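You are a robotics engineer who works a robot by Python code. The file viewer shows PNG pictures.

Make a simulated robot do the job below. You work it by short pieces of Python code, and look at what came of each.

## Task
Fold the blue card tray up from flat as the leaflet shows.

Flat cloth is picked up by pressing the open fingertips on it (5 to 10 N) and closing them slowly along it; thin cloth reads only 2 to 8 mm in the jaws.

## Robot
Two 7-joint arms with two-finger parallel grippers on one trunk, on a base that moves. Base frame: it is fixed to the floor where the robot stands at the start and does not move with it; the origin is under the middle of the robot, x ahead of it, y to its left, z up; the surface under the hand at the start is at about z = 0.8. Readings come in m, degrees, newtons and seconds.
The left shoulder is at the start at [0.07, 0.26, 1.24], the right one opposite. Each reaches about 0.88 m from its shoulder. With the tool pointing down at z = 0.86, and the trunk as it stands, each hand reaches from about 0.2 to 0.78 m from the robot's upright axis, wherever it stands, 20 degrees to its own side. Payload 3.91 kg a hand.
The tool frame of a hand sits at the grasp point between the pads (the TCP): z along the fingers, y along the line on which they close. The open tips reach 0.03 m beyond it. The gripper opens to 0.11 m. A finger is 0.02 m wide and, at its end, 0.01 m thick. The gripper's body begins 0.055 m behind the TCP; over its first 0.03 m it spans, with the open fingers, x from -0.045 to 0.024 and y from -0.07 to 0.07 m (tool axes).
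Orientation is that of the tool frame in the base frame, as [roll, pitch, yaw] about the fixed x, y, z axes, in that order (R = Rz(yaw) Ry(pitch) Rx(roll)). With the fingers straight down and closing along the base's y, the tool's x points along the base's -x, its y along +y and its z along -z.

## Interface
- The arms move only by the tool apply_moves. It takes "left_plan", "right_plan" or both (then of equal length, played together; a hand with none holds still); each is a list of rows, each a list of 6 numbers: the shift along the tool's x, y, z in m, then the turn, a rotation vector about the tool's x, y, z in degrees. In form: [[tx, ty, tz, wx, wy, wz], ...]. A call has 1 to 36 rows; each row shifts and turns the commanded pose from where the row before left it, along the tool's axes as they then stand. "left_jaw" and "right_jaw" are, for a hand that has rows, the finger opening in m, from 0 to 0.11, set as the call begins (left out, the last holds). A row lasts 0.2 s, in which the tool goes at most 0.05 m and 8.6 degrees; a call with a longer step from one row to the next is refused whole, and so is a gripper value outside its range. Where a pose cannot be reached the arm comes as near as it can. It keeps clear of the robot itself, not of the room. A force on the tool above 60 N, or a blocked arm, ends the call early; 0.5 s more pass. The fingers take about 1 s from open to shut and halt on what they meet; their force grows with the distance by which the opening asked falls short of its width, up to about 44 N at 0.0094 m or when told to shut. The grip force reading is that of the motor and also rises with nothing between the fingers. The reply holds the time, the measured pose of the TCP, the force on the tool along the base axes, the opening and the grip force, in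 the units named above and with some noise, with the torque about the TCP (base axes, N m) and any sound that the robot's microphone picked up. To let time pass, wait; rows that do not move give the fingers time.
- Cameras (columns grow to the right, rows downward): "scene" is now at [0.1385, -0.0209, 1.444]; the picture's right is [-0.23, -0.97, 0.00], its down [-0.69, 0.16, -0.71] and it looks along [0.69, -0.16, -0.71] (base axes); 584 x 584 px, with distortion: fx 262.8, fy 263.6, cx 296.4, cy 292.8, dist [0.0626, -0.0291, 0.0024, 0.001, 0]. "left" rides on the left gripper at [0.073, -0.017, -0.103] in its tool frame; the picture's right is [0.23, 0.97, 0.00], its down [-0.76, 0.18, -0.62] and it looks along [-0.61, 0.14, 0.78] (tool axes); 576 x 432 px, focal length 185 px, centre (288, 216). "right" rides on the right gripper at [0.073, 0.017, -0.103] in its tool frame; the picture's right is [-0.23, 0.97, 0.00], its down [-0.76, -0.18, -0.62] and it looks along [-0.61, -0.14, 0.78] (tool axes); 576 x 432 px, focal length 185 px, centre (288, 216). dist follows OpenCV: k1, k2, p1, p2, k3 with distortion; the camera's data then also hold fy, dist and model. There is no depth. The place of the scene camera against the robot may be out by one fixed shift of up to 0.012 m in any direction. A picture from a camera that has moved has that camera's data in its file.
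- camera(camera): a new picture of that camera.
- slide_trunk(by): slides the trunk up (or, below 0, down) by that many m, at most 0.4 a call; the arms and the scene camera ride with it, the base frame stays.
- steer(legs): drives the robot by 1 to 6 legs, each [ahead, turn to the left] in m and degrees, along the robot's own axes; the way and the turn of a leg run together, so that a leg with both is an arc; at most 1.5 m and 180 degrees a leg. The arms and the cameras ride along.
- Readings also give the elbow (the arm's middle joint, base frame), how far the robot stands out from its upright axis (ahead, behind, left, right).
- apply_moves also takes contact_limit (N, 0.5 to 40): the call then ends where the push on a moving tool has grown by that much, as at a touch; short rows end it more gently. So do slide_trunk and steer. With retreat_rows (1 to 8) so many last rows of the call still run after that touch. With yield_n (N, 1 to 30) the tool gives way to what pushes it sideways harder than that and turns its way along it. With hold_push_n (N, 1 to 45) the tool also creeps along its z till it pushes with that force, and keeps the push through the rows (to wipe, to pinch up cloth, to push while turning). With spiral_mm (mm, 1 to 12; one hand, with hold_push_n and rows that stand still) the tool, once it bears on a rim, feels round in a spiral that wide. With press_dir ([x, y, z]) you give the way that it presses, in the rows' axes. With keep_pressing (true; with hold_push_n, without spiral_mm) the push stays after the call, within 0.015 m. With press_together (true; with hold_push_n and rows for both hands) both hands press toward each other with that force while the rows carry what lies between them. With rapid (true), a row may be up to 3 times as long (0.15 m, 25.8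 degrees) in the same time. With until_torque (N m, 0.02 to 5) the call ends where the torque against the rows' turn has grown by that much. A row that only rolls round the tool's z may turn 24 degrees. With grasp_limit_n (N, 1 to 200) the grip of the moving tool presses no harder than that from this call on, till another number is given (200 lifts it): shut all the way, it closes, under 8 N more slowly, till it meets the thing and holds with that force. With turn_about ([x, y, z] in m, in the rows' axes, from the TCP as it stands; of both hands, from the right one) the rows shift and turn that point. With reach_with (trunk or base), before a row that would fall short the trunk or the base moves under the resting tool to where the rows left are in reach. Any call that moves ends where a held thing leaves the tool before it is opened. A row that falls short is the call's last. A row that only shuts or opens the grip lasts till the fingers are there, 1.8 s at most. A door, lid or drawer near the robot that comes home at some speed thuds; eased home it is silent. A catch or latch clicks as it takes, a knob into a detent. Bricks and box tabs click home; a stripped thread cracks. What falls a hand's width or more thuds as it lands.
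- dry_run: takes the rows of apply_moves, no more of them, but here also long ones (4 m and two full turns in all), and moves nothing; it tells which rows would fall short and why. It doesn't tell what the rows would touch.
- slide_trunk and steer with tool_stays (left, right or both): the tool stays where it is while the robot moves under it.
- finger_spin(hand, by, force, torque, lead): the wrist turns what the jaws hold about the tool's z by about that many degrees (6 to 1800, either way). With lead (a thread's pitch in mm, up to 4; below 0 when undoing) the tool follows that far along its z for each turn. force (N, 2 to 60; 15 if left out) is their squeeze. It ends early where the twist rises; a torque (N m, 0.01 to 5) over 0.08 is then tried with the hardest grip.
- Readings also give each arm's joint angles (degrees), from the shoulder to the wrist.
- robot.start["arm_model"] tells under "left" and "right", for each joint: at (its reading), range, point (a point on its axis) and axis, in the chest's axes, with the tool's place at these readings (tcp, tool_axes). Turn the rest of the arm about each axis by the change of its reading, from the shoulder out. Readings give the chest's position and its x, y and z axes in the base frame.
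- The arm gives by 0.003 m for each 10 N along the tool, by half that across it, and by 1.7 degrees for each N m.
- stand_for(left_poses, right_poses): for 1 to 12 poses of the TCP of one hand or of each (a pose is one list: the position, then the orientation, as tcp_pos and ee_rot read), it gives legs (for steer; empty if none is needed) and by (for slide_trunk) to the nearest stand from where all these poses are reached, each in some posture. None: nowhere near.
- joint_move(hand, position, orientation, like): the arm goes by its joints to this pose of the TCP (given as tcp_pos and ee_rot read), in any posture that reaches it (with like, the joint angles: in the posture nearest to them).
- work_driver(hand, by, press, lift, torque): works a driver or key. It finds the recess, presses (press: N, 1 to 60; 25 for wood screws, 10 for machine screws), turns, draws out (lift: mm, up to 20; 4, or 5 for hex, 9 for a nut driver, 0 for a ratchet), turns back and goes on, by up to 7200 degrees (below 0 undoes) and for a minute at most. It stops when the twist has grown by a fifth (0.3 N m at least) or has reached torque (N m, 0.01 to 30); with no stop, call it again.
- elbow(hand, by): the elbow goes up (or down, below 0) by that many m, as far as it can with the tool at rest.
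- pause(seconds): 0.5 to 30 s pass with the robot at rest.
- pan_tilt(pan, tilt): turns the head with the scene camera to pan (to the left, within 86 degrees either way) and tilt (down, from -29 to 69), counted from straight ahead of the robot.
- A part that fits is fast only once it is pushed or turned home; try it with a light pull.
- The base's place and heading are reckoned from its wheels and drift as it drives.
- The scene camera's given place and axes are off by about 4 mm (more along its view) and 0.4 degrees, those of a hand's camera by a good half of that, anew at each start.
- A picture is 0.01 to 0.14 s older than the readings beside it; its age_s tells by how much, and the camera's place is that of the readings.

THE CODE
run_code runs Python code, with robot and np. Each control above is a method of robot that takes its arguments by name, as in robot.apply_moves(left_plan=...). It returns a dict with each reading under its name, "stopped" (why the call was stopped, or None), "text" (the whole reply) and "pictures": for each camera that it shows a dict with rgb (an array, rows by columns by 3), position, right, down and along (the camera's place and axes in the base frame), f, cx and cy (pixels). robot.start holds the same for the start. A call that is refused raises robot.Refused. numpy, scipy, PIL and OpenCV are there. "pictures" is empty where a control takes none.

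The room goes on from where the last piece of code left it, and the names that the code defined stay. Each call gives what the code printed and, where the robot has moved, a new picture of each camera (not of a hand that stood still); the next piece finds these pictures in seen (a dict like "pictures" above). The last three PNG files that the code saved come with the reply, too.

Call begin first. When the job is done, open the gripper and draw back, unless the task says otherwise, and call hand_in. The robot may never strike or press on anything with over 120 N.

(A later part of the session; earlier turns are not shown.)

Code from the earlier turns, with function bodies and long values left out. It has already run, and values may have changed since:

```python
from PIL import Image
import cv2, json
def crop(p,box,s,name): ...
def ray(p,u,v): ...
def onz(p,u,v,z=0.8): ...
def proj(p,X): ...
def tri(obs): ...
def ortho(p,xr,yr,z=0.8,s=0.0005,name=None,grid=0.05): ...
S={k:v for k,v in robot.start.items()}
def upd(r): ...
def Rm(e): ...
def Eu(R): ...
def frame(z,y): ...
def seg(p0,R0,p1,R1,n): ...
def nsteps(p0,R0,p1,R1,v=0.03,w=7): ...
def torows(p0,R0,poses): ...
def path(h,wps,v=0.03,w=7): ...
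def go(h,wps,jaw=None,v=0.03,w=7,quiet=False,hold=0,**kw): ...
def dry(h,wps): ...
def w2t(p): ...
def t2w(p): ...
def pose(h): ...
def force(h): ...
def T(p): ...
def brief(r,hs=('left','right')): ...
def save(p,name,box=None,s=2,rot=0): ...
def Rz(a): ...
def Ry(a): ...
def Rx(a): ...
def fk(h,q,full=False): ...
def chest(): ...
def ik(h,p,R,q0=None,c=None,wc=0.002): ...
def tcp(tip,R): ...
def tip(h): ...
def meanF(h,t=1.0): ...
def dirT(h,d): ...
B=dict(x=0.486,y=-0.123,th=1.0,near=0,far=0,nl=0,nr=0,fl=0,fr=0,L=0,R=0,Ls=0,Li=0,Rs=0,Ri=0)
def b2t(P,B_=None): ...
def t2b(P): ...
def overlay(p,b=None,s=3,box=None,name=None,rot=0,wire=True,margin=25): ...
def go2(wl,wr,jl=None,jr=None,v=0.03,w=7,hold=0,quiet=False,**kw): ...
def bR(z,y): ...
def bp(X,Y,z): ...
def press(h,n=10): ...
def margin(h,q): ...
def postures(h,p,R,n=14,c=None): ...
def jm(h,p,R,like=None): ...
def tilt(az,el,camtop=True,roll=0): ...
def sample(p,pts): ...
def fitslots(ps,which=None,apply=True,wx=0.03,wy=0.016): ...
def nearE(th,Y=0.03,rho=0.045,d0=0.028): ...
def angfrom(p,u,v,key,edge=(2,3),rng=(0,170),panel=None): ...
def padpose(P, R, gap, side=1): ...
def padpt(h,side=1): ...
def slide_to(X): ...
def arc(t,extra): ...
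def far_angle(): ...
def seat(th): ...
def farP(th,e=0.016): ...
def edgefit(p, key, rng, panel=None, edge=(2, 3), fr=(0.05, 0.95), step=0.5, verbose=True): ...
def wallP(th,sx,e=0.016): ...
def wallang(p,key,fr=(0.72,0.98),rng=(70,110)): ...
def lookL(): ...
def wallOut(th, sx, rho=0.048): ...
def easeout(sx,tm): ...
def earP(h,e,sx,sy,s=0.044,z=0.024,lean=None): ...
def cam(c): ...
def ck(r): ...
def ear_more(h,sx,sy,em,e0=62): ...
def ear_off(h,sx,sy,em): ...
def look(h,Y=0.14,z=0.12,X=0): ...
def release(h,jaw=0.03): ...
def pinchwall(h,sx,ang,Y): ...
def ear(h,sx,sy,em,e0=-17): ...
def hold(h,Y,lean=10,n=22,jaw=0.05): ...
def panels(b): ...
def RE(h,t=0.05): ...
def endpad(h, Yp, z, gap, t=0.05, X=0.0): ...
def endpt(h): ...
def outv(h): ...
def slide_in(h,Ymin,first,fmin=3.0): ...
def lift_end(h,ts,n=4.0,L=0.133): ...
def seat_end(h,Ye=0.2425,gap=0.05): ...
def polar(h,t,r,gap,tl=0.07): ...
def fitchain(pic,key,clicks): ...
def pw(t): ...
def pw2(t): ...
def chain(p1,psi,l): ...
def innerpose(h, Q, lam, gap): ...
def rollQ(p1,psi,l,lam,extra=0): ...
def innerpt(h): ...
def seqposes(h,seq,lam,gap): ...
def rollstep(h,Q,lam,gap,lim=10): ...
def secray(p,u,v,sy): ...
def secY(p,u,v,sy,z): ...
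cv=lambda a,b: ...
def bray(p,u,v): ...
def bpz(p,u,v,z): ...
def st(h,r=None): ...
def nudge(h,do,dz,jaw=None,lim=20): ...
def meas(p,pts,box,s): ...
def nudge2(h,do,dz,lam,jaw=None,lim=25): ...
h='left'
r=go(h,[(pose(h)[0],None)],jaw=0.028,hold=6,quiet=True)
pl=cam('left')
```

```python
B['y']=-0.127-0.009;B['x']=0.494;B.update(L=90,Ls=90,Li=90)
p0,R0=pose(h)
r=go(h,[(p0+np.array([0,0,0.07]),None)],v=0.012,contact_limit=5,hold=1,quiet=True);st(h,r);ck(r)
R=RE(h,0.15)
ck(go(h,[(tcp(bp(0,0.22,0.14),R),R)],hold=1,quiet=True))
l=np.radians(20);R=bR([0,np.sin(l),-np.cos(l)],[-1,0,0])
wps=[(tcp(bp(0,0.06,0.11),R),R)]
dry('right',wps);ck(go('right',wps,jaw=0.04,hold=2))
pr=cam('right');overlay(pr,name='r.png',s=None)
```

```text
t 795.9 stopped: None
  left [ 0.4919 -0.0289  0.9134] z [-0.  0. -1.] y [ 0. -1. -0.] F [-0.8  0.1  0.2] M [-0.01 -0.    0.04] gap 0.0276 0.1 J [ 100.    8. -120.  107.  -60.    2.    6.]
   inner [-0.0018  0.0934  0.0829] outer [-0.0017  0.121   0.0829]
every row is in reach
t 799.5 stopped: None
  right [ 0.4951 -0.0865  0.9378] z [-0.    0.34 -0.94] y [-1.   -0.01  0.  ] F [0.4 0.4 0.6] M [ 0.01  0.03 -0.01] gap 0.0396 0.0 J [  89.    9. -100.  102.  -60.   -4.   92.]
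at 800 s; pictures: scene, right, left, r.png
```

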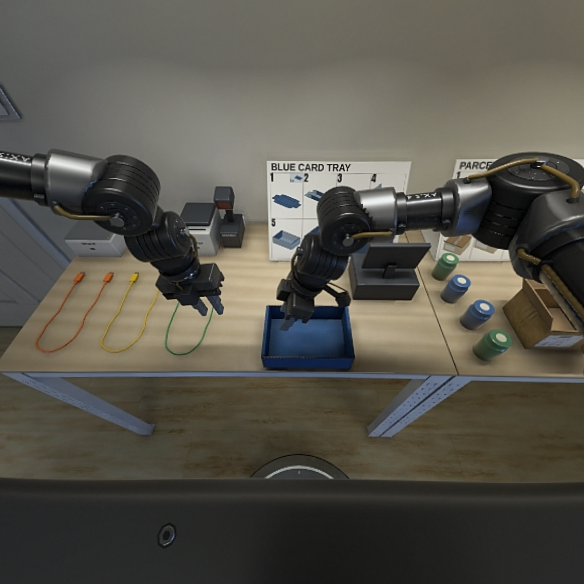

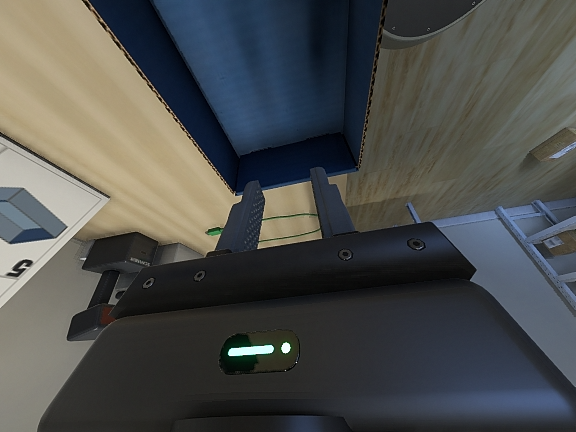

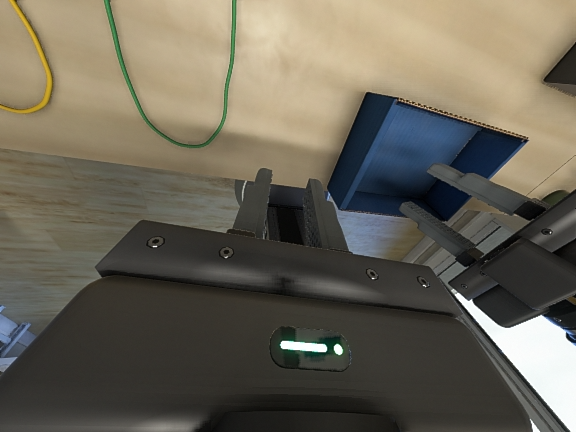

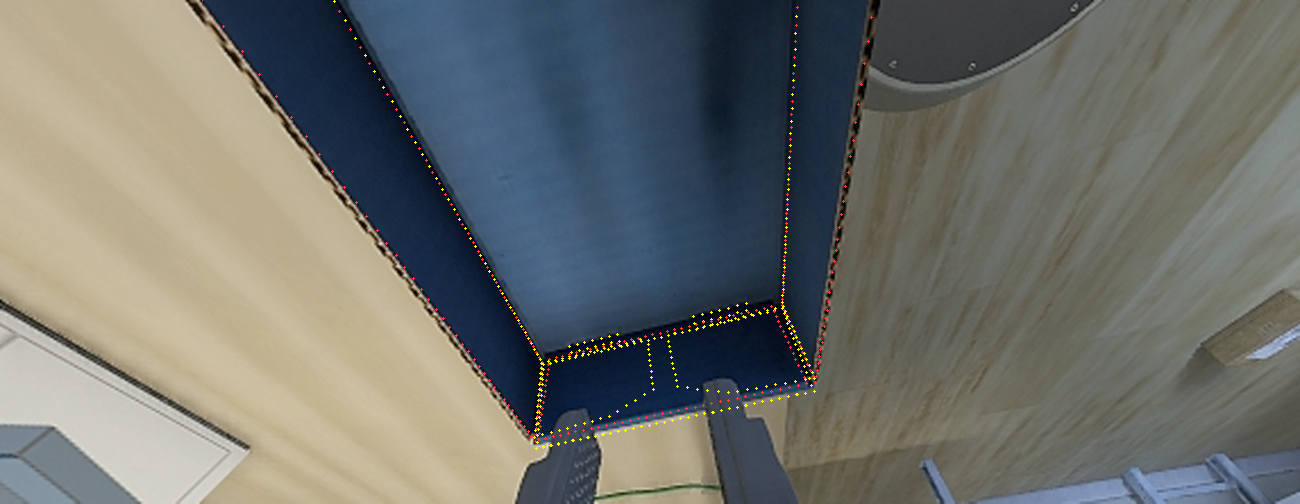

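```python
l=np.radians(10);R=bR([0,np.sin(l),-np.cos(l)],[-1,0,0])
r=ck(go('right',[(tcp(bp(0,0.06,0.07),R),R),(tcp(bp(0,0.07,0.018),R),R)],jaw=0.012,v=0.015,contact_limit=4,hold=2))
def avgcam(n,k=4):
    ps=[cam(n) for i in range(k)];p=dict(ps[-1]);p['rgb']=np.mean([q['rgb'] for q in ps],0).astype(np.uint8);return p
def bright(p,name,box,s,g=0.55,rot=0):
    im=p['rgb'][box[1]:box[3],box[0]:box[2]]
    im=cv2.resize(im,None,fx=s,fy=s,interpolation=cv2.INTER_CUBIC)
    Image.fromarray((255*(im/255.)**g).astype(np.uint8)).rotate(rot,expand=True).save(name)
pr=avgcam('right');bright(pr,'r.png',(180,130,400,260),6,rot=180)
```

```text
t 803.7 stopped: None
  right [ 0.4907 -0.0711  0.8473] z [-0.    0.17 -0.99] y [-1.   -0.01  0.  ] F [-0.6  1.2  0.5] M [-0.   -0.02  0.04] gap 0.0114 0.1 J [  83.   -1. -108.   88.  -62.   -6.   89.]
at 804 s; pictures: scene, right, r.png
```

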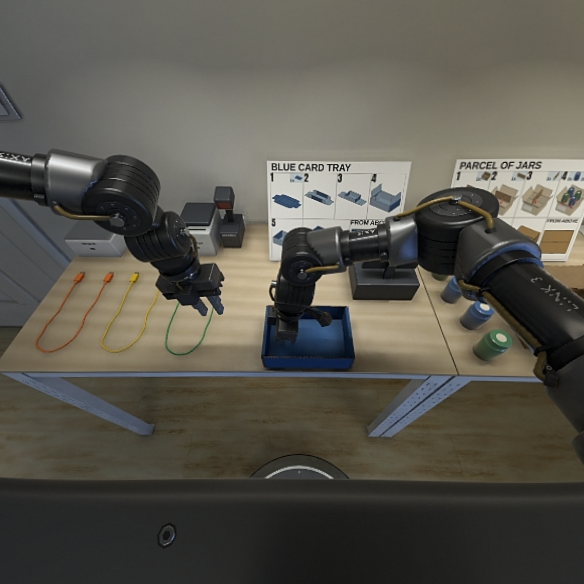

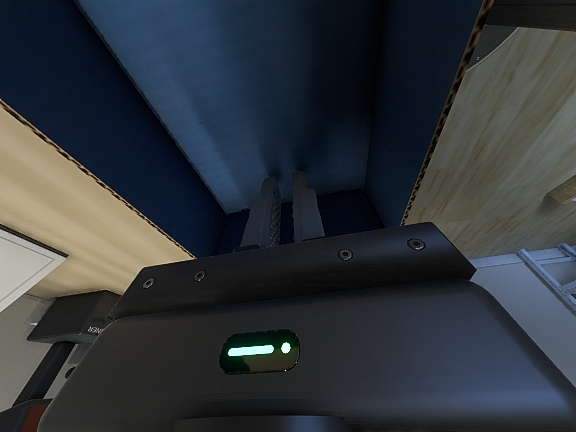

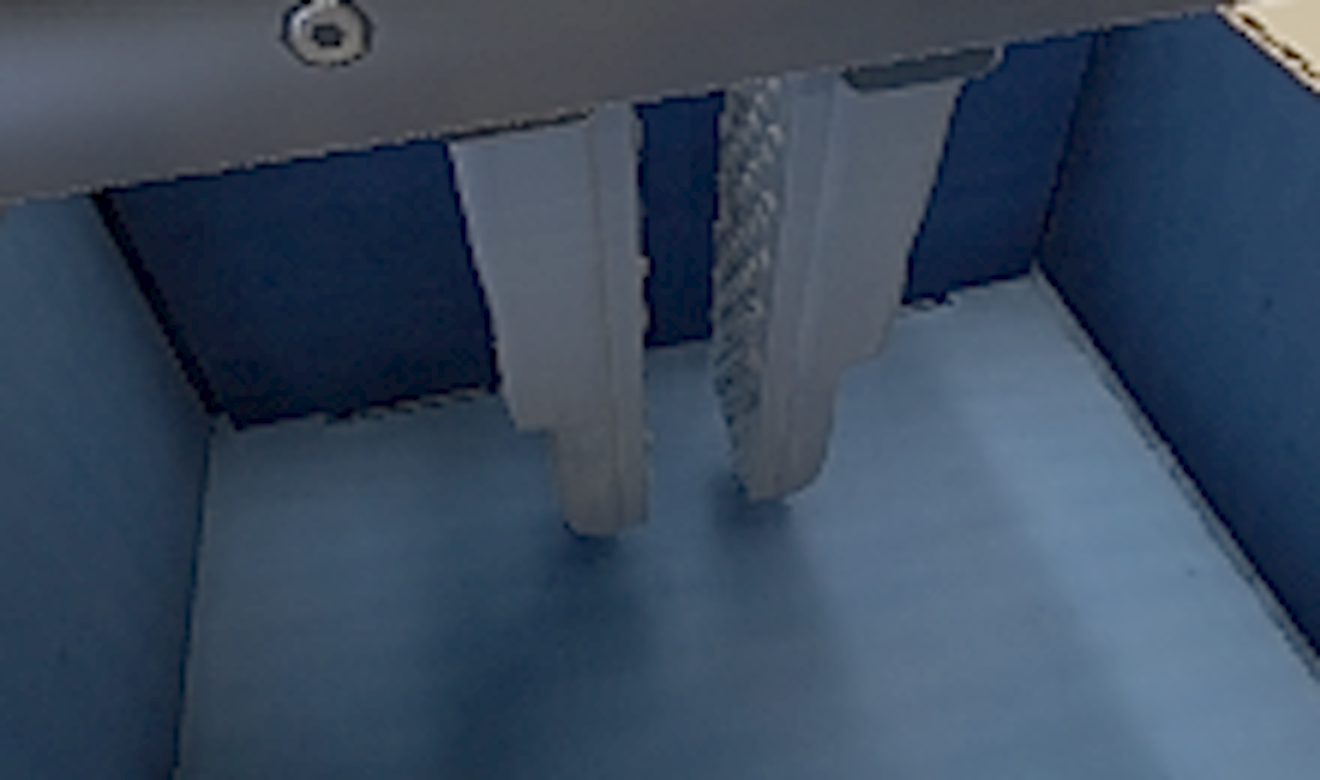

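```python
prL=pr
p0,R0=pose('right')
ck(go('right',[(p0+np.array([0,-0.01,0.10]),None),(p0+np.array([0,-0.24,0.14]),None)],v=0.025,hold=1,quiet=True))
l=np.radians(10);R=bR([0,-np.sin(l),-np.cos(l)],[1,0,0])
wps=[(tcp(bp(0,0.1,0.15),R),R),(tcp(bp(0,-0.06,0.11),R),R),(tcp(bp(0,-0.07,0.018),R),R)]
dry('left',wps)
ck(go('left',wps[:2],jaw=0.012,hold=1,quiet=True))
r=ck(go('left',wps[2:],v=0.015,contact_limit=4,hold=2))
pl=avgcam('left');bright(pl,'l.png',(176,130,396,260),6,rot=180)
```

```text
every row is in reach
t 816.0 stopped: None
  left [ 0.4958 -0.2011  0.849 ] z [ 0.   -0.18 -0.98] y [1. 0. 0.] F [-1.5  0.2  1. ] M [-0.04  0.01  0.01] gap 0.012 0.0 J [  86.   -9. -115.   82.  -55.   -1.   91.]
at 816 s; pictures: scene, right, left, l.png
```

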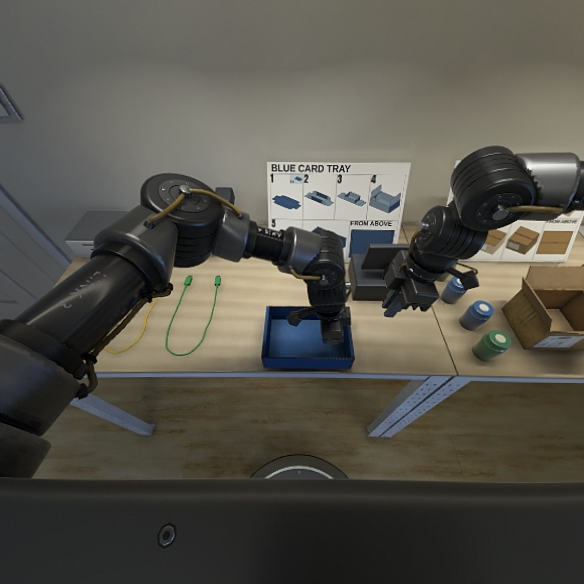

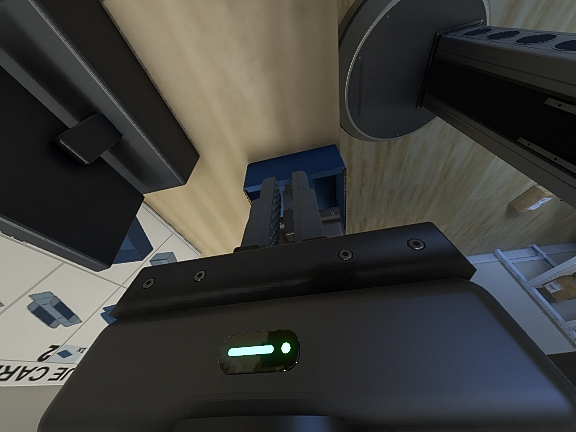

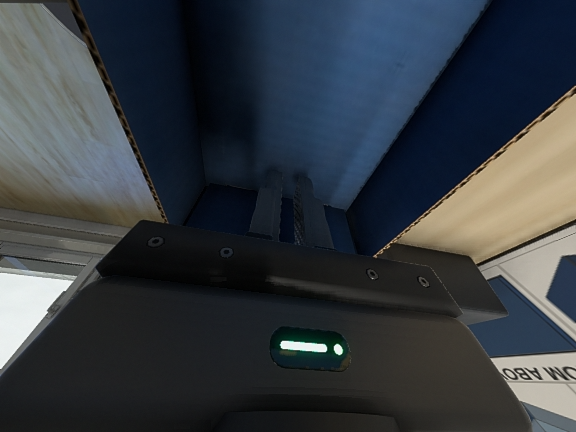

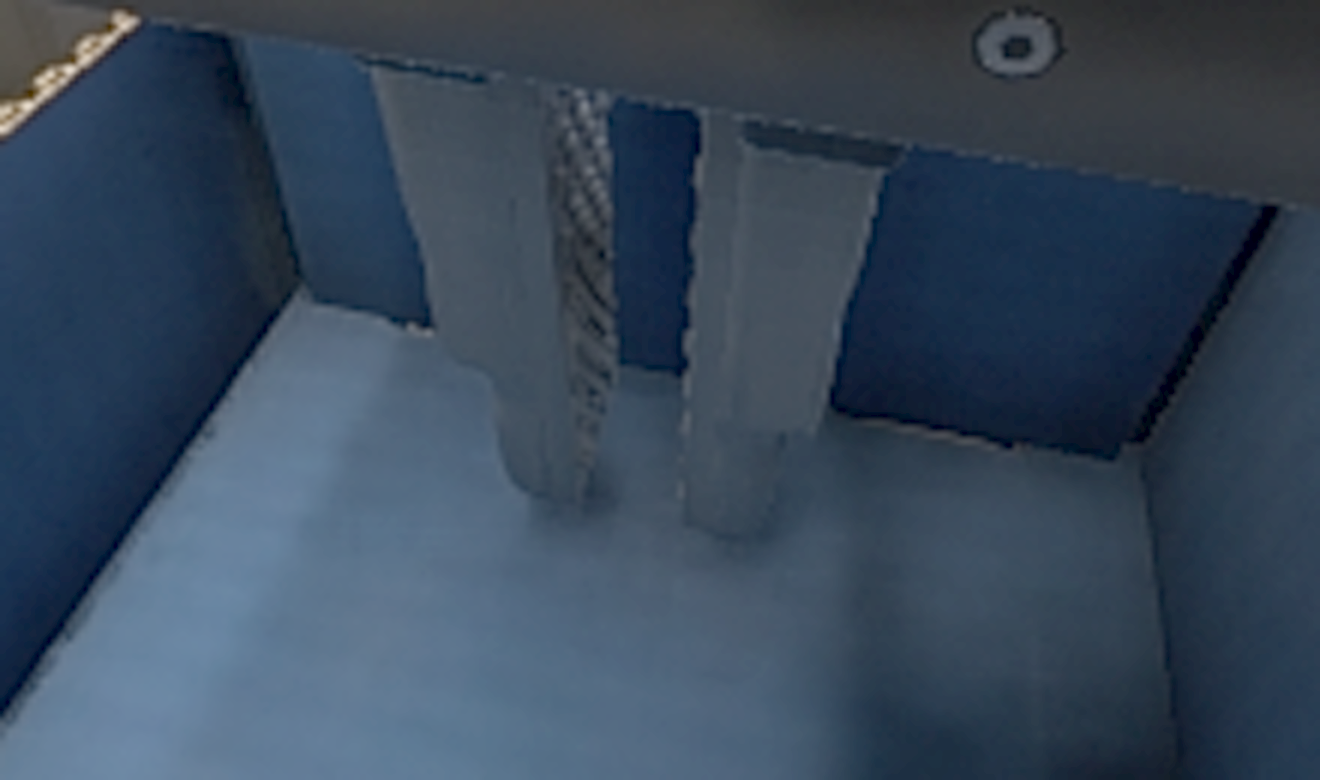

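```python
h='left';R=bR([0,0,-1],[1,0,0])
p0,R0=pose(h)
ck(go(h,[(p0+np.array([0,0.005,0.075]),None)],v=0.02,jaw=0.012,hold=1,quiet=True))
def rim(h,X,Y,n,R,jaw=0.012):
    ck(go(h,[(tcp(bp(X,Y,0.09),R),R)],v=0.025,jaw=jaw,hold=2,quiet=True))
    ck(go(h,[(tcp(bp(X,Y,0.076),R),R)],v=0.005,contact_limit=3,hold=1,quiet=True))
    r=go(h,[(tcp(bp(X,Y,0.060),R),R)],v=0.001,contact_limit=2);print('   touch',t2b(tip(h)))
    for k in n:
        r=go(h,[(pose(h)[0],None)],hold=6,hold_push_n=k);print('   ',k,t2b(tip(h)))
        if r['stopped'] and 'force' in r['stopped']:break
    pic=cam(h)
    p0,_=pose(h);r=go(h,[(p0+np.array([0,0,0.025]),None)],v=0.008,hold=2)
    return pic
pic=rim(h,0,-0.1035,(8,),R);save(pic,'l.png',box=(176,110,396,260),s=5)
```

```text
t 825.4 stopped: None
  left [ 0.4934 -0.2384  0.912 ] z [-0.01  0.   -1.  ] y [ 1.    0.   -0.01] F [-0.5  0.2  0.6] M [ 0.04  0.04 -0.02] gap 0.012 0.1 J [  94.  -22. -114.   71.  -67.   12.   94.]
   touch [-0.0011 -0.1023  0.0805]
t 825.9 stopped: None
  left [ 0.4934 -0.2387  0.912 ] z [-0.01  0.   -1.  ] y [ 1.    0.   -0.01] F [-0.1 -1.  -0.1] M [-0.    0.01 -0.02] gap 0.012 0.2 J [  94.  -22. -114.   71.  -67.   12.   94.]
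  ! left hand out of reach, approached as far as the arm can: row 1 (row 1: the arm would meet the robot's body; short by 0.0 m and 0.0 degrees)
    8 [-0.0011 -0.1026  0.0805]
t 827.2 stopped: None
  left [ 0.4939 -0.2393  0.9379] z [ 0.  0. -1.] y [1. 0. 0.] F [-0.3  0.3 -0.3] M [-0.    0.06 -0.02] gap 0.012 0.0 J [  97.  -21. -112.   73.  -69.   13.   95.]
at 827 s; pictures: scene, left, l.png
```

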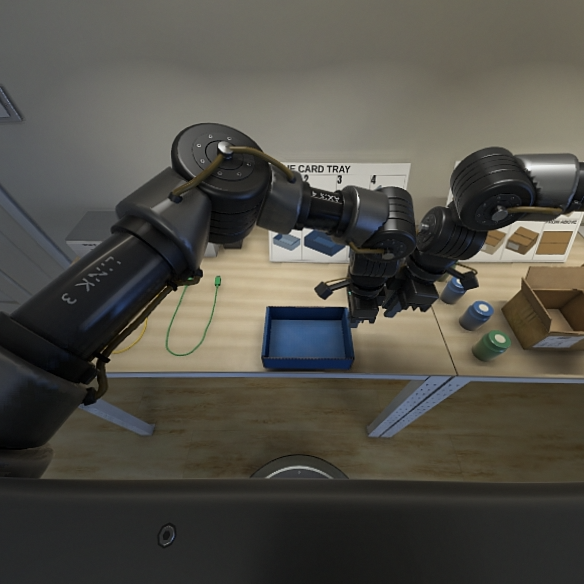

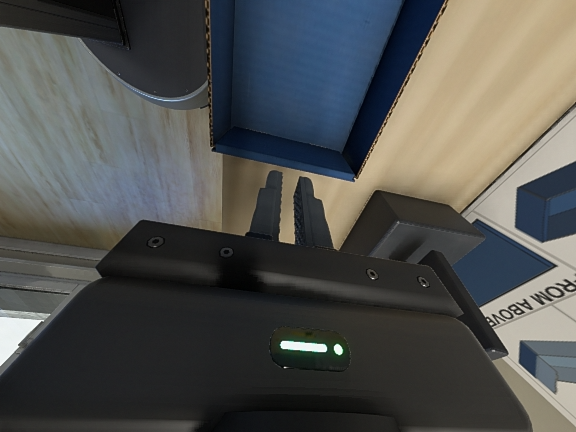

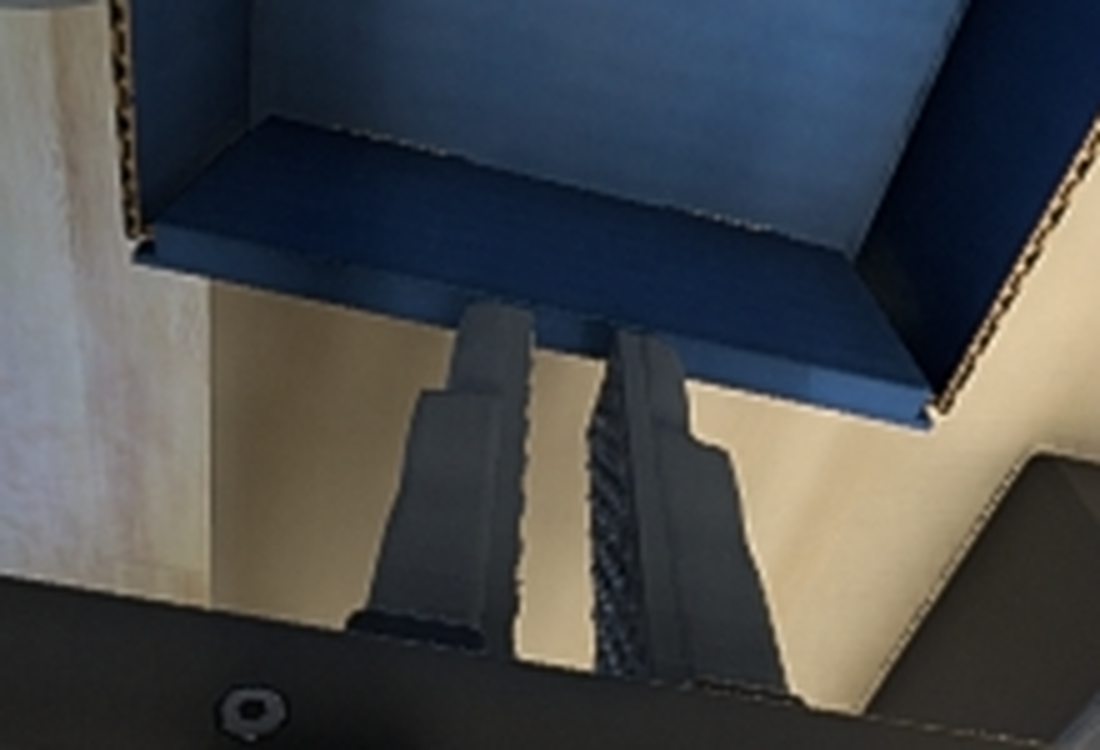

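```python
ck(go(h,[(tcp(bp(0,0.1035,0.107),R),R)],v=0.025,hold=1,quiet=True))
pic=rim(h,0,0.1035,(8,14),R);save(pic,'l.png',box=(156,90,416,260),s=5)
```

```text
t 834.3 stopped: stopped in row 11 (left hand): the force on the tool changed by as much as was asked; the commanded pose now lies on the row's line, as far along as the tool got
  left [ 0.4944 -0.0336  0.8986] z [-0. -0. -1.] y [ 1. -0. -0.] F [-0.5 -0.1  0.1] M [0.03 0.01 0.02] gap 0.012 0.0 J [  95.   10. -114.  104.  -67.   -1.   93.]
   touch [0.0007 0.1024 0.0671]
t 835.9 stopped: None
  left [ 0.4943 -0.0336  0.8983] z [-0. -0. -1.] y [ 1. -0. -0.] F [0.1 1.5 7.5] M [0.04 0.01 0.  ] gap 0.012 0.1 J [  94.   10. -114.  104.  -67.   -1.   93.]
    8 [0.0007 0.1024 0.0668]
t 837.5 stopped: None
  left [ 0.4944 -0.0337  0.8981] z [-0. -0. -1.] y [ 1. -0. -0.] F [-0.8  1.3 14.7] M [ 0.08  0.06 -0.02] gap 0.012 0.1 J [  94.   10. -114.  104.  -67.   -1.   93.]
    14 [0.0007 0.1023 0.0666]
t 838.8 stopped: None
  left [ 0.4948 -0.0326  0.9172] z [-0. -0. -1.] y [ 1. -0. -0.] F [-1.1  0.  -0.6] M [-0.02  0.02 -0.01] gap 0.012 0.1 J [  96.   10. -112.  106.  -68.    1.   94.]
at 839 s; pictures: scene, left, l.png
```

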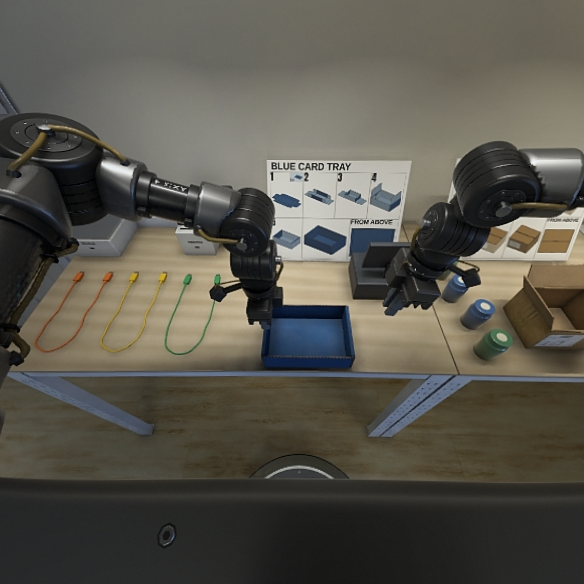

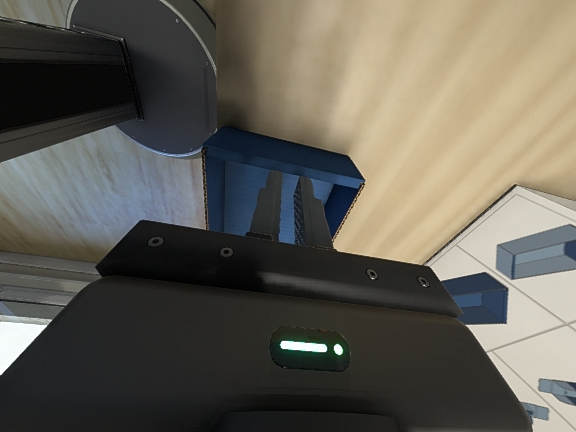

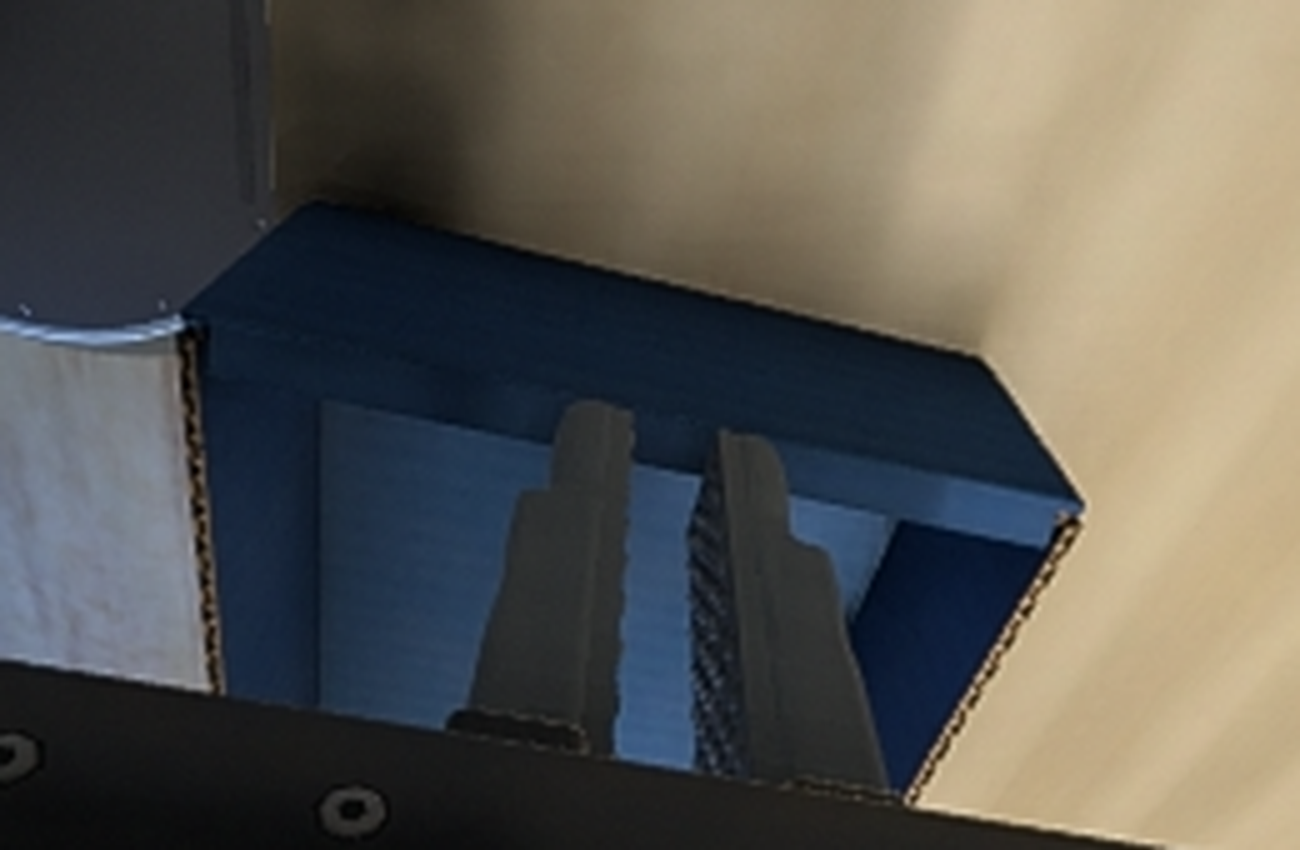

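```python
def sideR(a):
    a=np.radians(a);return bR([-np.sin(a),0,-np.cos(a)],[0,-1,0])
def sideview(h,a=28,z=0.025):
    sy=1 if h=='left' else -1;R=sideR(a)
    wps=[(tcp(bp(0.02,sy*0.09,0.11),R),R),(tcp(bp(0.0,sy*0.09,z),R),R)]
    dry(h,wps)
    ck(go(h,wps[:1],jaw=0.075,hold=2,quiet=True))
    ck(go(h,wps[1:],v=0.01,contact_limit=3,hold=2))
    p=avgcam(h);print('cam',t2b(p['position']))
    return p
pSL=sideview('left')
uv=proj(pSL,bp(0.07,0.106,0.066)[None])[0];print(uv)
bright(pSL,'l.png',(int(uv[0])-60,int(uv[1])-50,int(uv[0])+60,int(uv[1])+50),9,g=0.7,rot=180)
```

```text
every row is in reach
t 846.4 stopped: None
  left [ 0.5057 -0.0455  0.8514] z [-0.47 -0.   -0.88] y [ 0. -1. -0.] F [ 0.4  0.4 -0.1] M [-0.01 -0.01  0.01] gap 0.0746 0.0 J [  91.   -2. -130.   71.  -59.   40.  -16.]
cam [0.1248 0.1061 0.1072]
[269.908  167.3579]
at 846 s; pictures: scene, left, l.png
```

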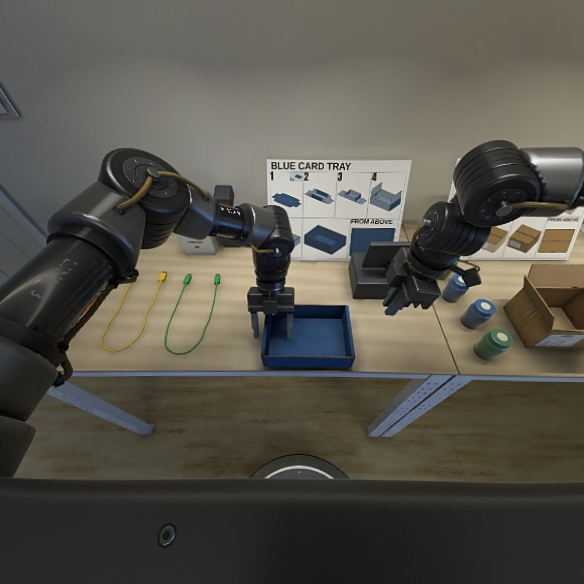

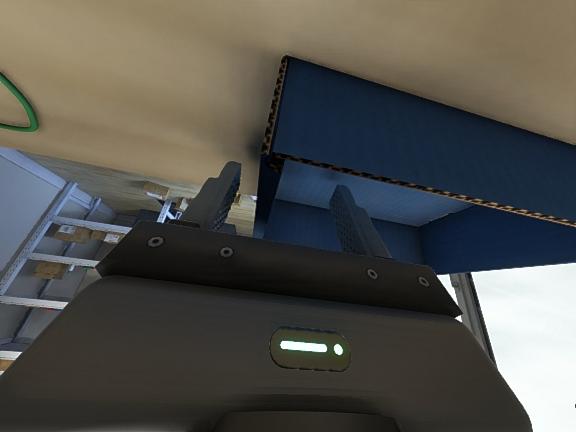

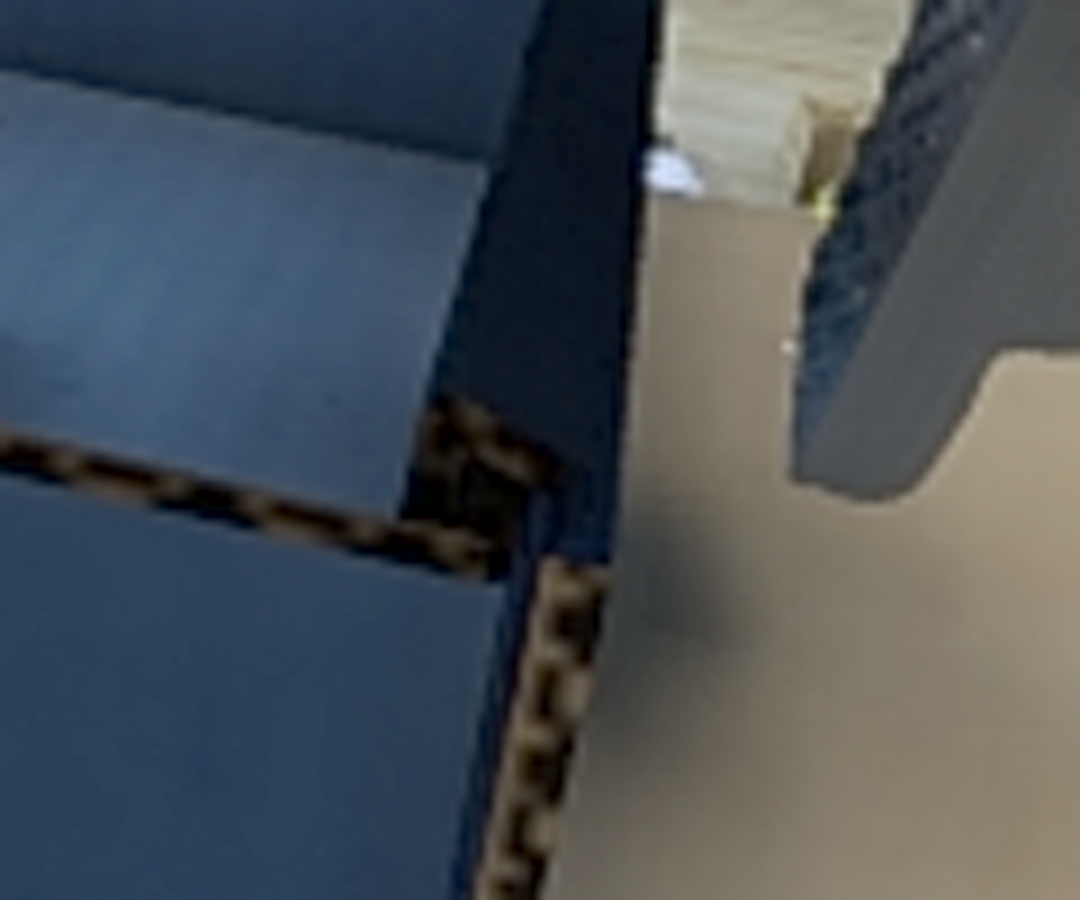

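```python
def sideout(h):
    sy=1 if h=='left' else -1;p0,R0=pose(h)
    ck(go(h,[(p0+np.array([0.01,0,0.085]),None)],v=0.015,contact_limit=4,hold=1,quiet=True))
    R=RE(h,0.1);ck(go(h,[(tcp(bp(0,sy*0.17,0.14),R),R)],hold=1,quiet=True))
sideout('left')
R=RE('right',0.1);w=[(tcp(bp(-0.02,-0.15,0.16),R),R)];dry('right',w);ck(go('right',w,hold=1))
R=sideR(22);dry('right',[(tcp(bp(0.02,-0.09,0.11),R),R),(tcp(bp(0.0,-0.09,0.025),R),R)])
```

```text
every row is in reach
t 854.8 stopped: None
  right [ 0.4746 -0.2895  0.9898] z [-0.   0.1 -1. ] y [ 0.01 -1.   -0.1 ] F [ 0.9  0.2 -0.1] M [-0.03  0.02  0.01] gap 0.0114 0.0 J [ 103.   31. -105.  123.  -71.    5.    2.]
every row is in reach
at 855 s; pictures: scene, right, left
```

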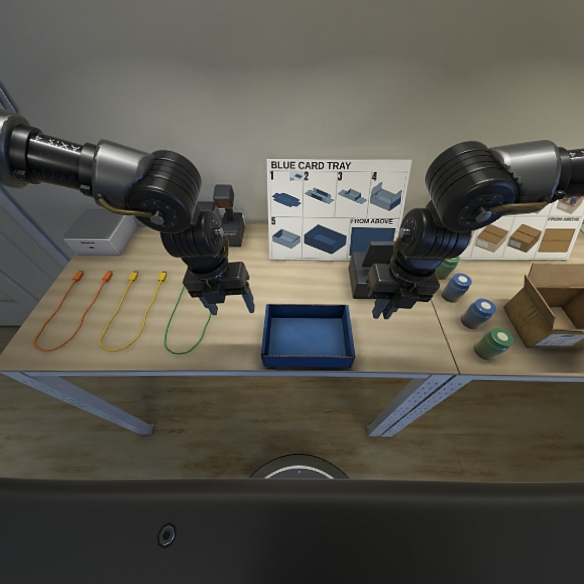

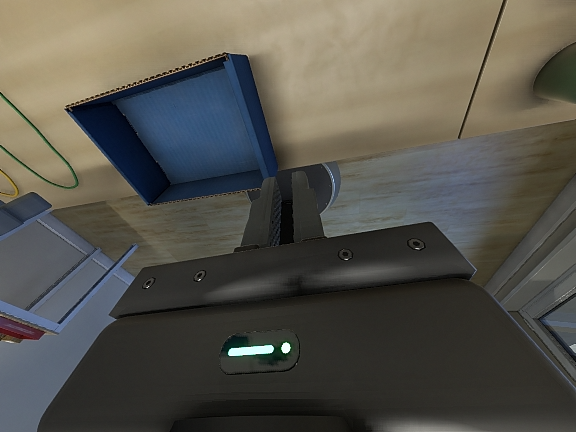

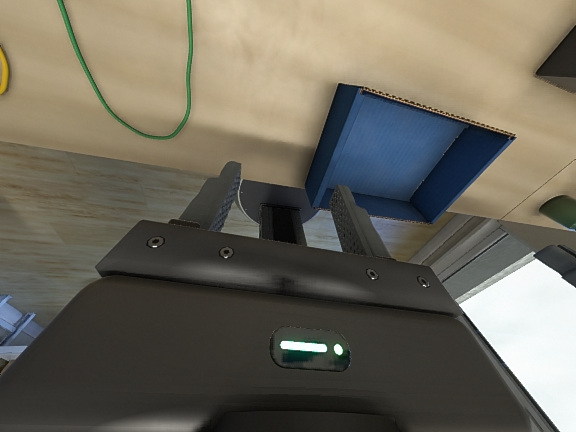

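```python
h='right';R=sideR(22)
ck(go(h,[(tcp(bp(0.0,-0.09,0.11),R),R)],jaw=0.075,hold=2,quiet=True))
ck(go(h,[(tcp(bp(0.0,-0.09,0.022),R),R)],v=0.01,contact_limit=3,hold=2))
pSR=avgcam(h);print('cam',t2b(pSR['position']))
uv=proj(pSR,bp(0.07,-0.106,0.066)[None])[0];print(uv)
bright(pSR,'r.png',(int(uv[0])-60,int(uv[1])-50,int(uv[0])+60,int(uv[1])+50),9,g=0.7,rot=180)
def sec(p,sy,name,X=0.0685):
    s=0.00004;gy,gz=np.meshgrid(np.arange(0.092,0.122,s),np.arange(0.078,0.056,-s))
    im=sample(p,b2t(np.stack([0*gy+X,sy*gy,gz],-1))).astype(float)
    return (255*(im/255)**0.55).astype(np.uint8)
Image.fromarray(np.hstack([sec(pSL,1,''),sec(pSR,-1,'')])).save('cmp.png')
```

```text
t 860.6 stopped: None
  right [ 0.505  -0.2273  0.8508] z [-0.37 -0.   -0.93] y [ 0. -1. -0.] F [-0.2 -0.4 -0.3] M [-0.02 -0.05  0.  ] gap 0.0746 0.0 J [  88.    8. -119.   80.  -68.   24.  -18.]
cam [ 0.1181 -0.1126  0.1166]
[286.2099 159.6987]
at 861 s; pictures: scene, right, r.png, cmp.png
```

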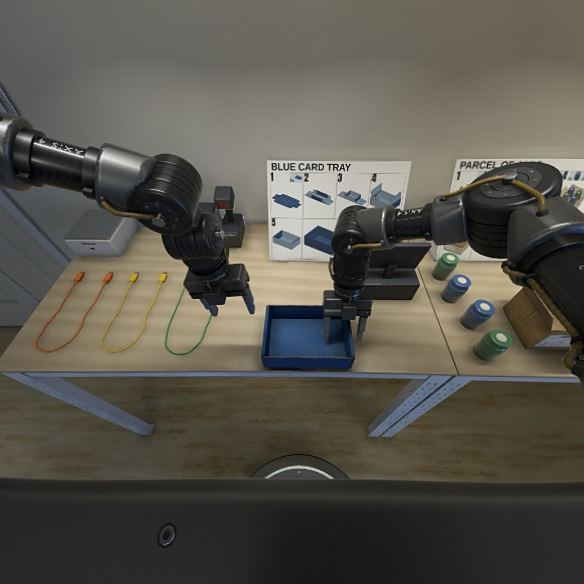

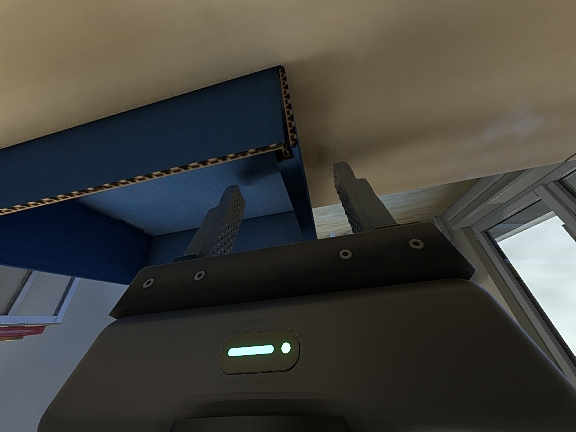

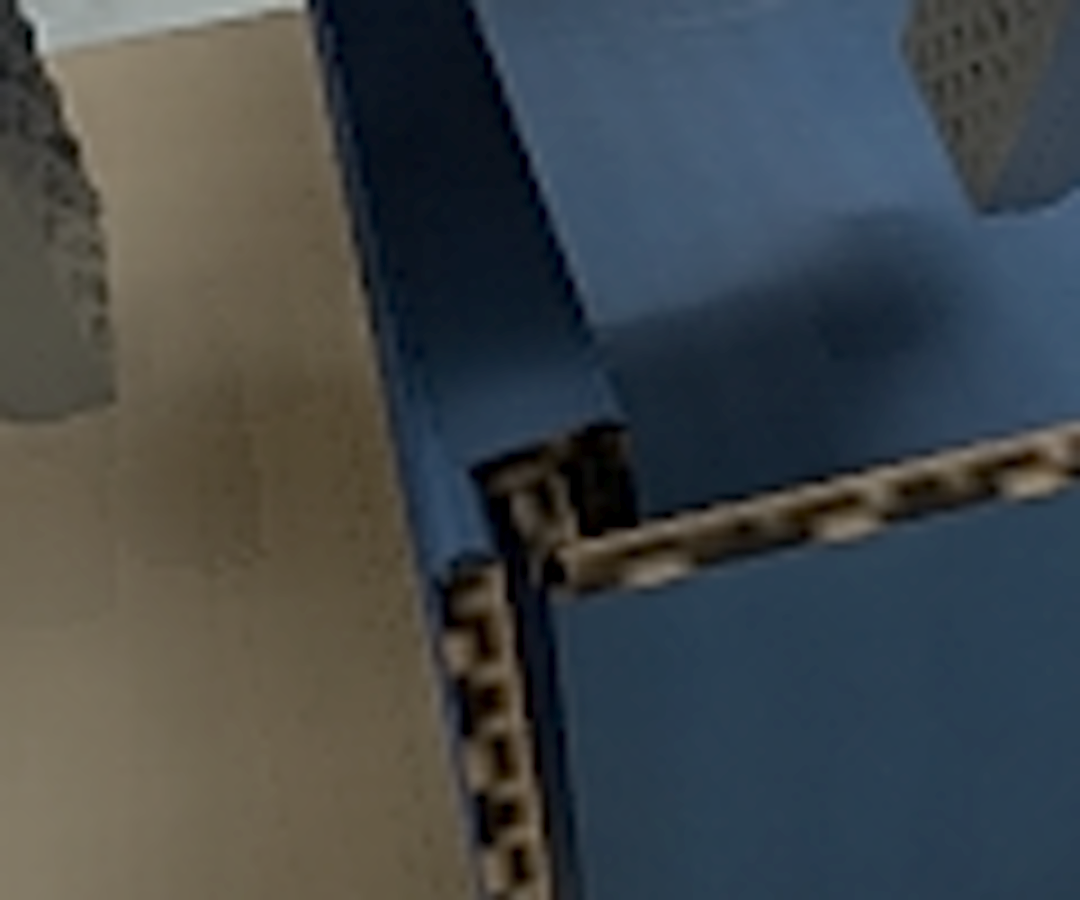

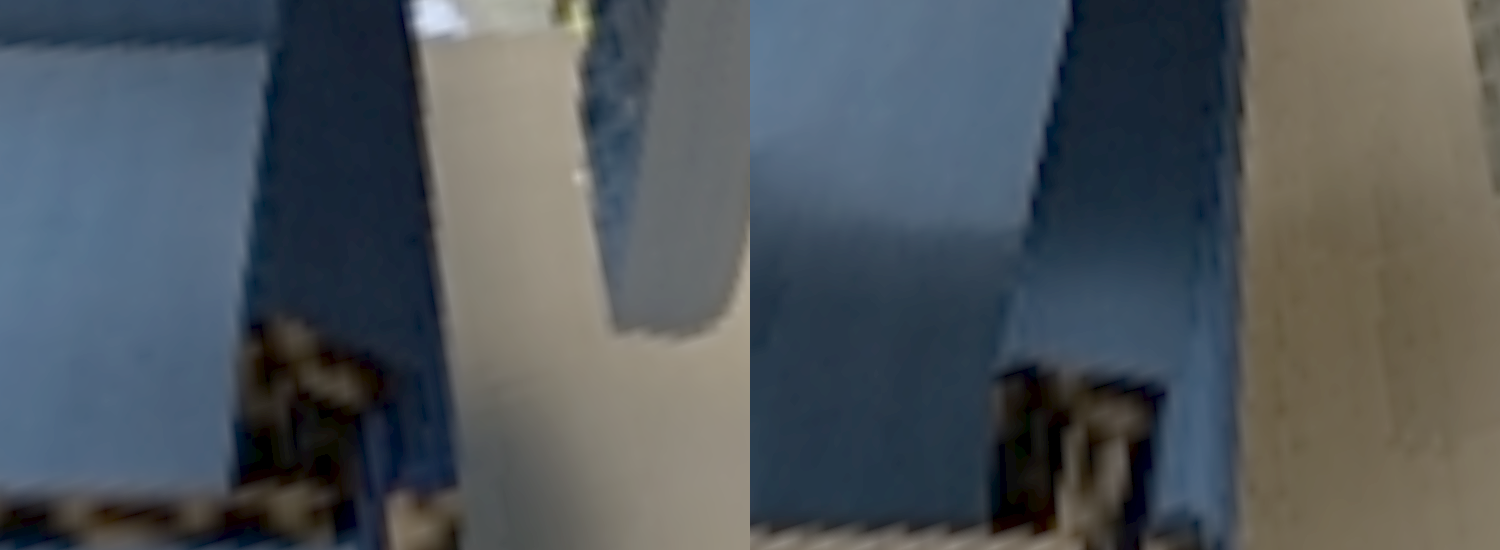

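```python
p0,R0=pose('right')
ck(go('right',[(p0+np.array([-0.005,0,0.09]),None)],v=0.015,contact_limit=4,hold=1,quiet=True))
R=RE('right',0.1);ck(go('right',[(tcp(bp(-0.02,-0.19,0.16),R),R)],hold=1,quiet=True))
h='left';R=RE(h,np.tan(np.radians(-4)))
wps=[(tcp(bp(0,0.101,0.095),R),R),(tcp(bp(0,0.1065,0.011),R),R)];dry(h,wps)
ck(go(h,wps[:1],jaw=0.036,hold=2,quiet=True))
r=ck(go(h,wps[1:],v=0.01,contact_limit=3,hold=2,quiet=True));st(h,r)
pl=cam('left');save(pl,'l2.png',box=(220,40,400,260),s=4)
```

```text
every row is in reach
t 871.7 stopped: None
  left [ 0.4944 -0.0352  0.8419] z [-0.    0.07 -1.  ] y [ 0.   -1.   -0.07] F [ 0.4 -0.5  0.1] M [-0.01  0.04 -0.01] gap 0.0358 0.1 J [  94.    2. -126.   99.  -58.   -1.    4.]
   inner [0.0007 0.0852 0.0102] outer [0.0008 0.1209 0.0128]
at 872 s; pictures: scene, right, left, l2.png
```

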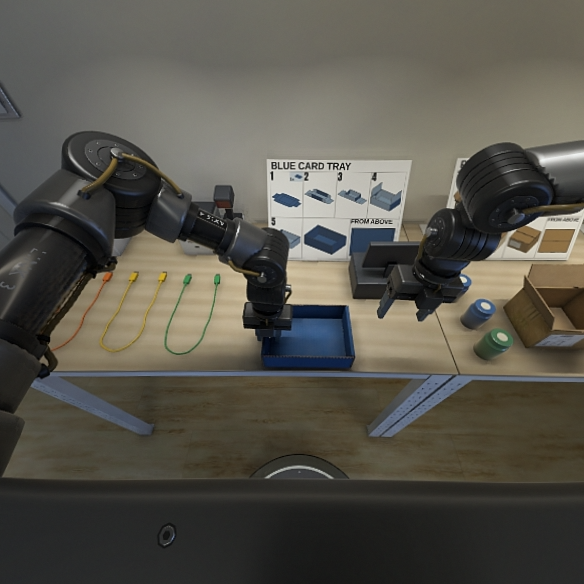

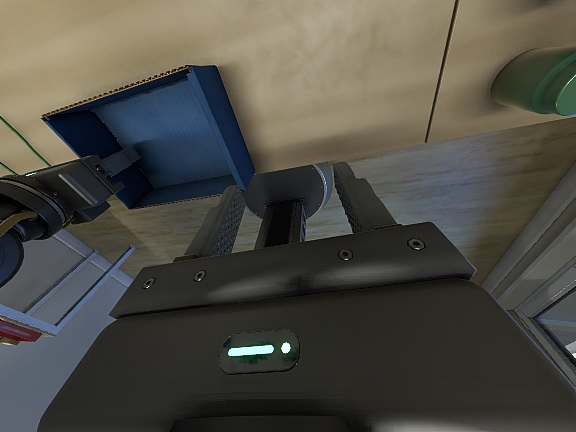

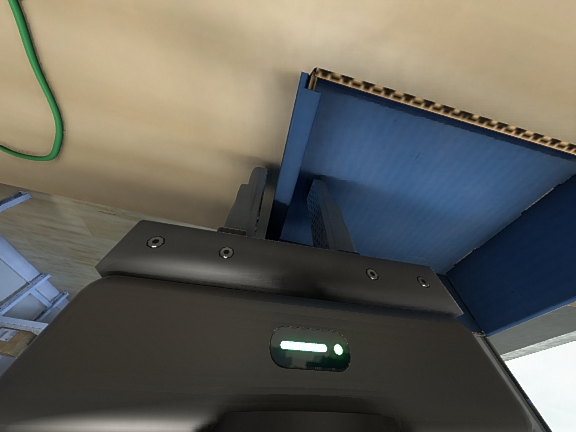

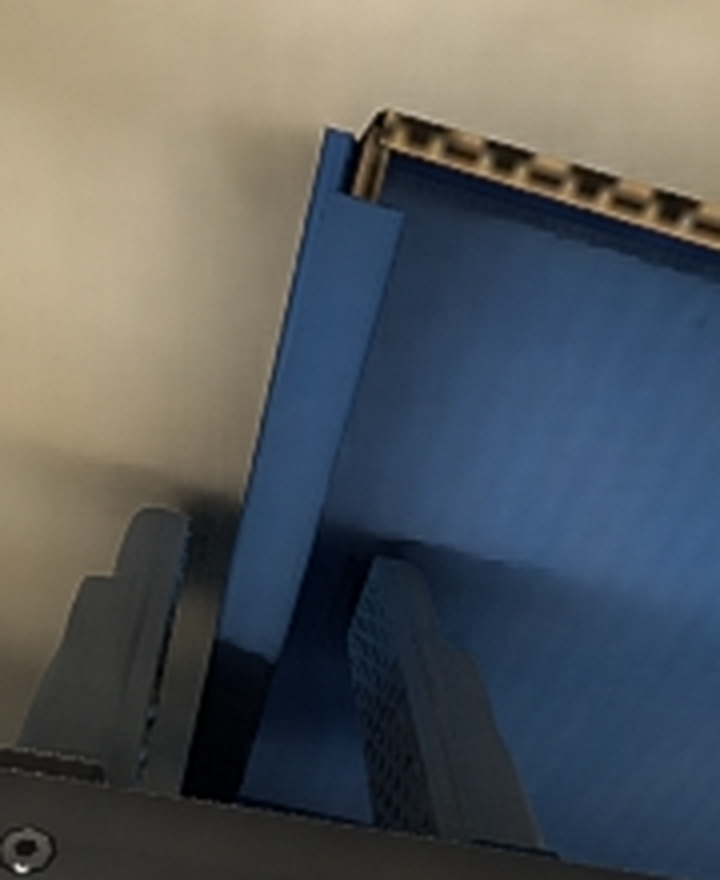

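```python
r=nudge(h,0.003,0.0,lim=4)
def sq(g,n=5):
    r=go(h,[(pose(h)[0],None)],jaw=g,hold=n,quiet=True);st(h,r);return r
for g in (0.016,0.0125,0.009):
    r=sq(g)
    if r['stopped'] or S[h+'_grasp_force']>16 or 'click' in r['text']: break
r=sq(0.020,6)
pl=cam('left');save(pl,'l2.png',box=(220,40,400,260),s=4)
```

```text
t 872.9 stopped: None
  left [ 0.4943 -0.0313  0.8416] z [-0.    0.07 -1.  ] y [ 0.   -1.   -0.07] F [-0.2 -0.2  0. ] M [-0.03 -0.    0.01] gap 0.0358 0.0 J [  94.    3. -126.   99.  -58.   -1.    4.]
   inner [0.0006 0.089  0.0099] outer [0.0007 0.1247 0.0125]
t 874.9 stopped: None
  left [ 0.4941 -0.0316  0.8415] z [-0.    0.07 -1.  ] y [ 0.   -1.   -0.07] F [-0.7  0.2  0.4] M [-0.05  0.02  0.01] gap 0.0157 0.1 J [  94.    3. -126.   99.  -58.   -1.    4.]
   inner [0.0004 0.0988 0.0105] outer [0.0004 0.1145 0.0117]
t 876.3 stopped: None
  left [ 0.4943 -0.0328  0.8433] z [-0.    0.07 -1.  ] y [ 0.   -1.   -0.07] F [ 0.6 -0.4  0.8] M [-0.03 -0.02  0.01] gap 0.0131 1.1 J [  94.    3. -126.   99.  -58.   -1.    4.]
   inner [0.0006 0.0988 0.0124] outer [0.0006 0.1119 0.0133]
t 877.9 stopped: None
  left [ 0.4932 -0.0308  0.8422] z [-0.    0.06 -1.  ] y [ 0.   -1.   -0.06] F [0.1 0.6 2.9] M [-0.43 -0.03  0.04] gap 0.0111 9.2 J [  94.    4. -126.   99.  -58.   -1.    4.]
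   inner [-0.0005  0.1014  0.0114] outer [-0.0005  0.1125  0.0121]
t 879.9 stopped: None
  left [ 0.4934 -0.0304  0.8417] z [-0.    0.07 -1.  ] y [ 0.   -1.   -0.07] F [ 0.1  0.4 -0.1] M [ 0.01 -0.01  0.01] gap 0.0199 0.1 J [  94.    3. -126.   99.  -58.   -1.    4.]
   inner [-0.0003  0.0976  0.0106] outer [-0.0003  0.1175  0.0119]
at 880 s; pictures: scene, left, l2.png
```

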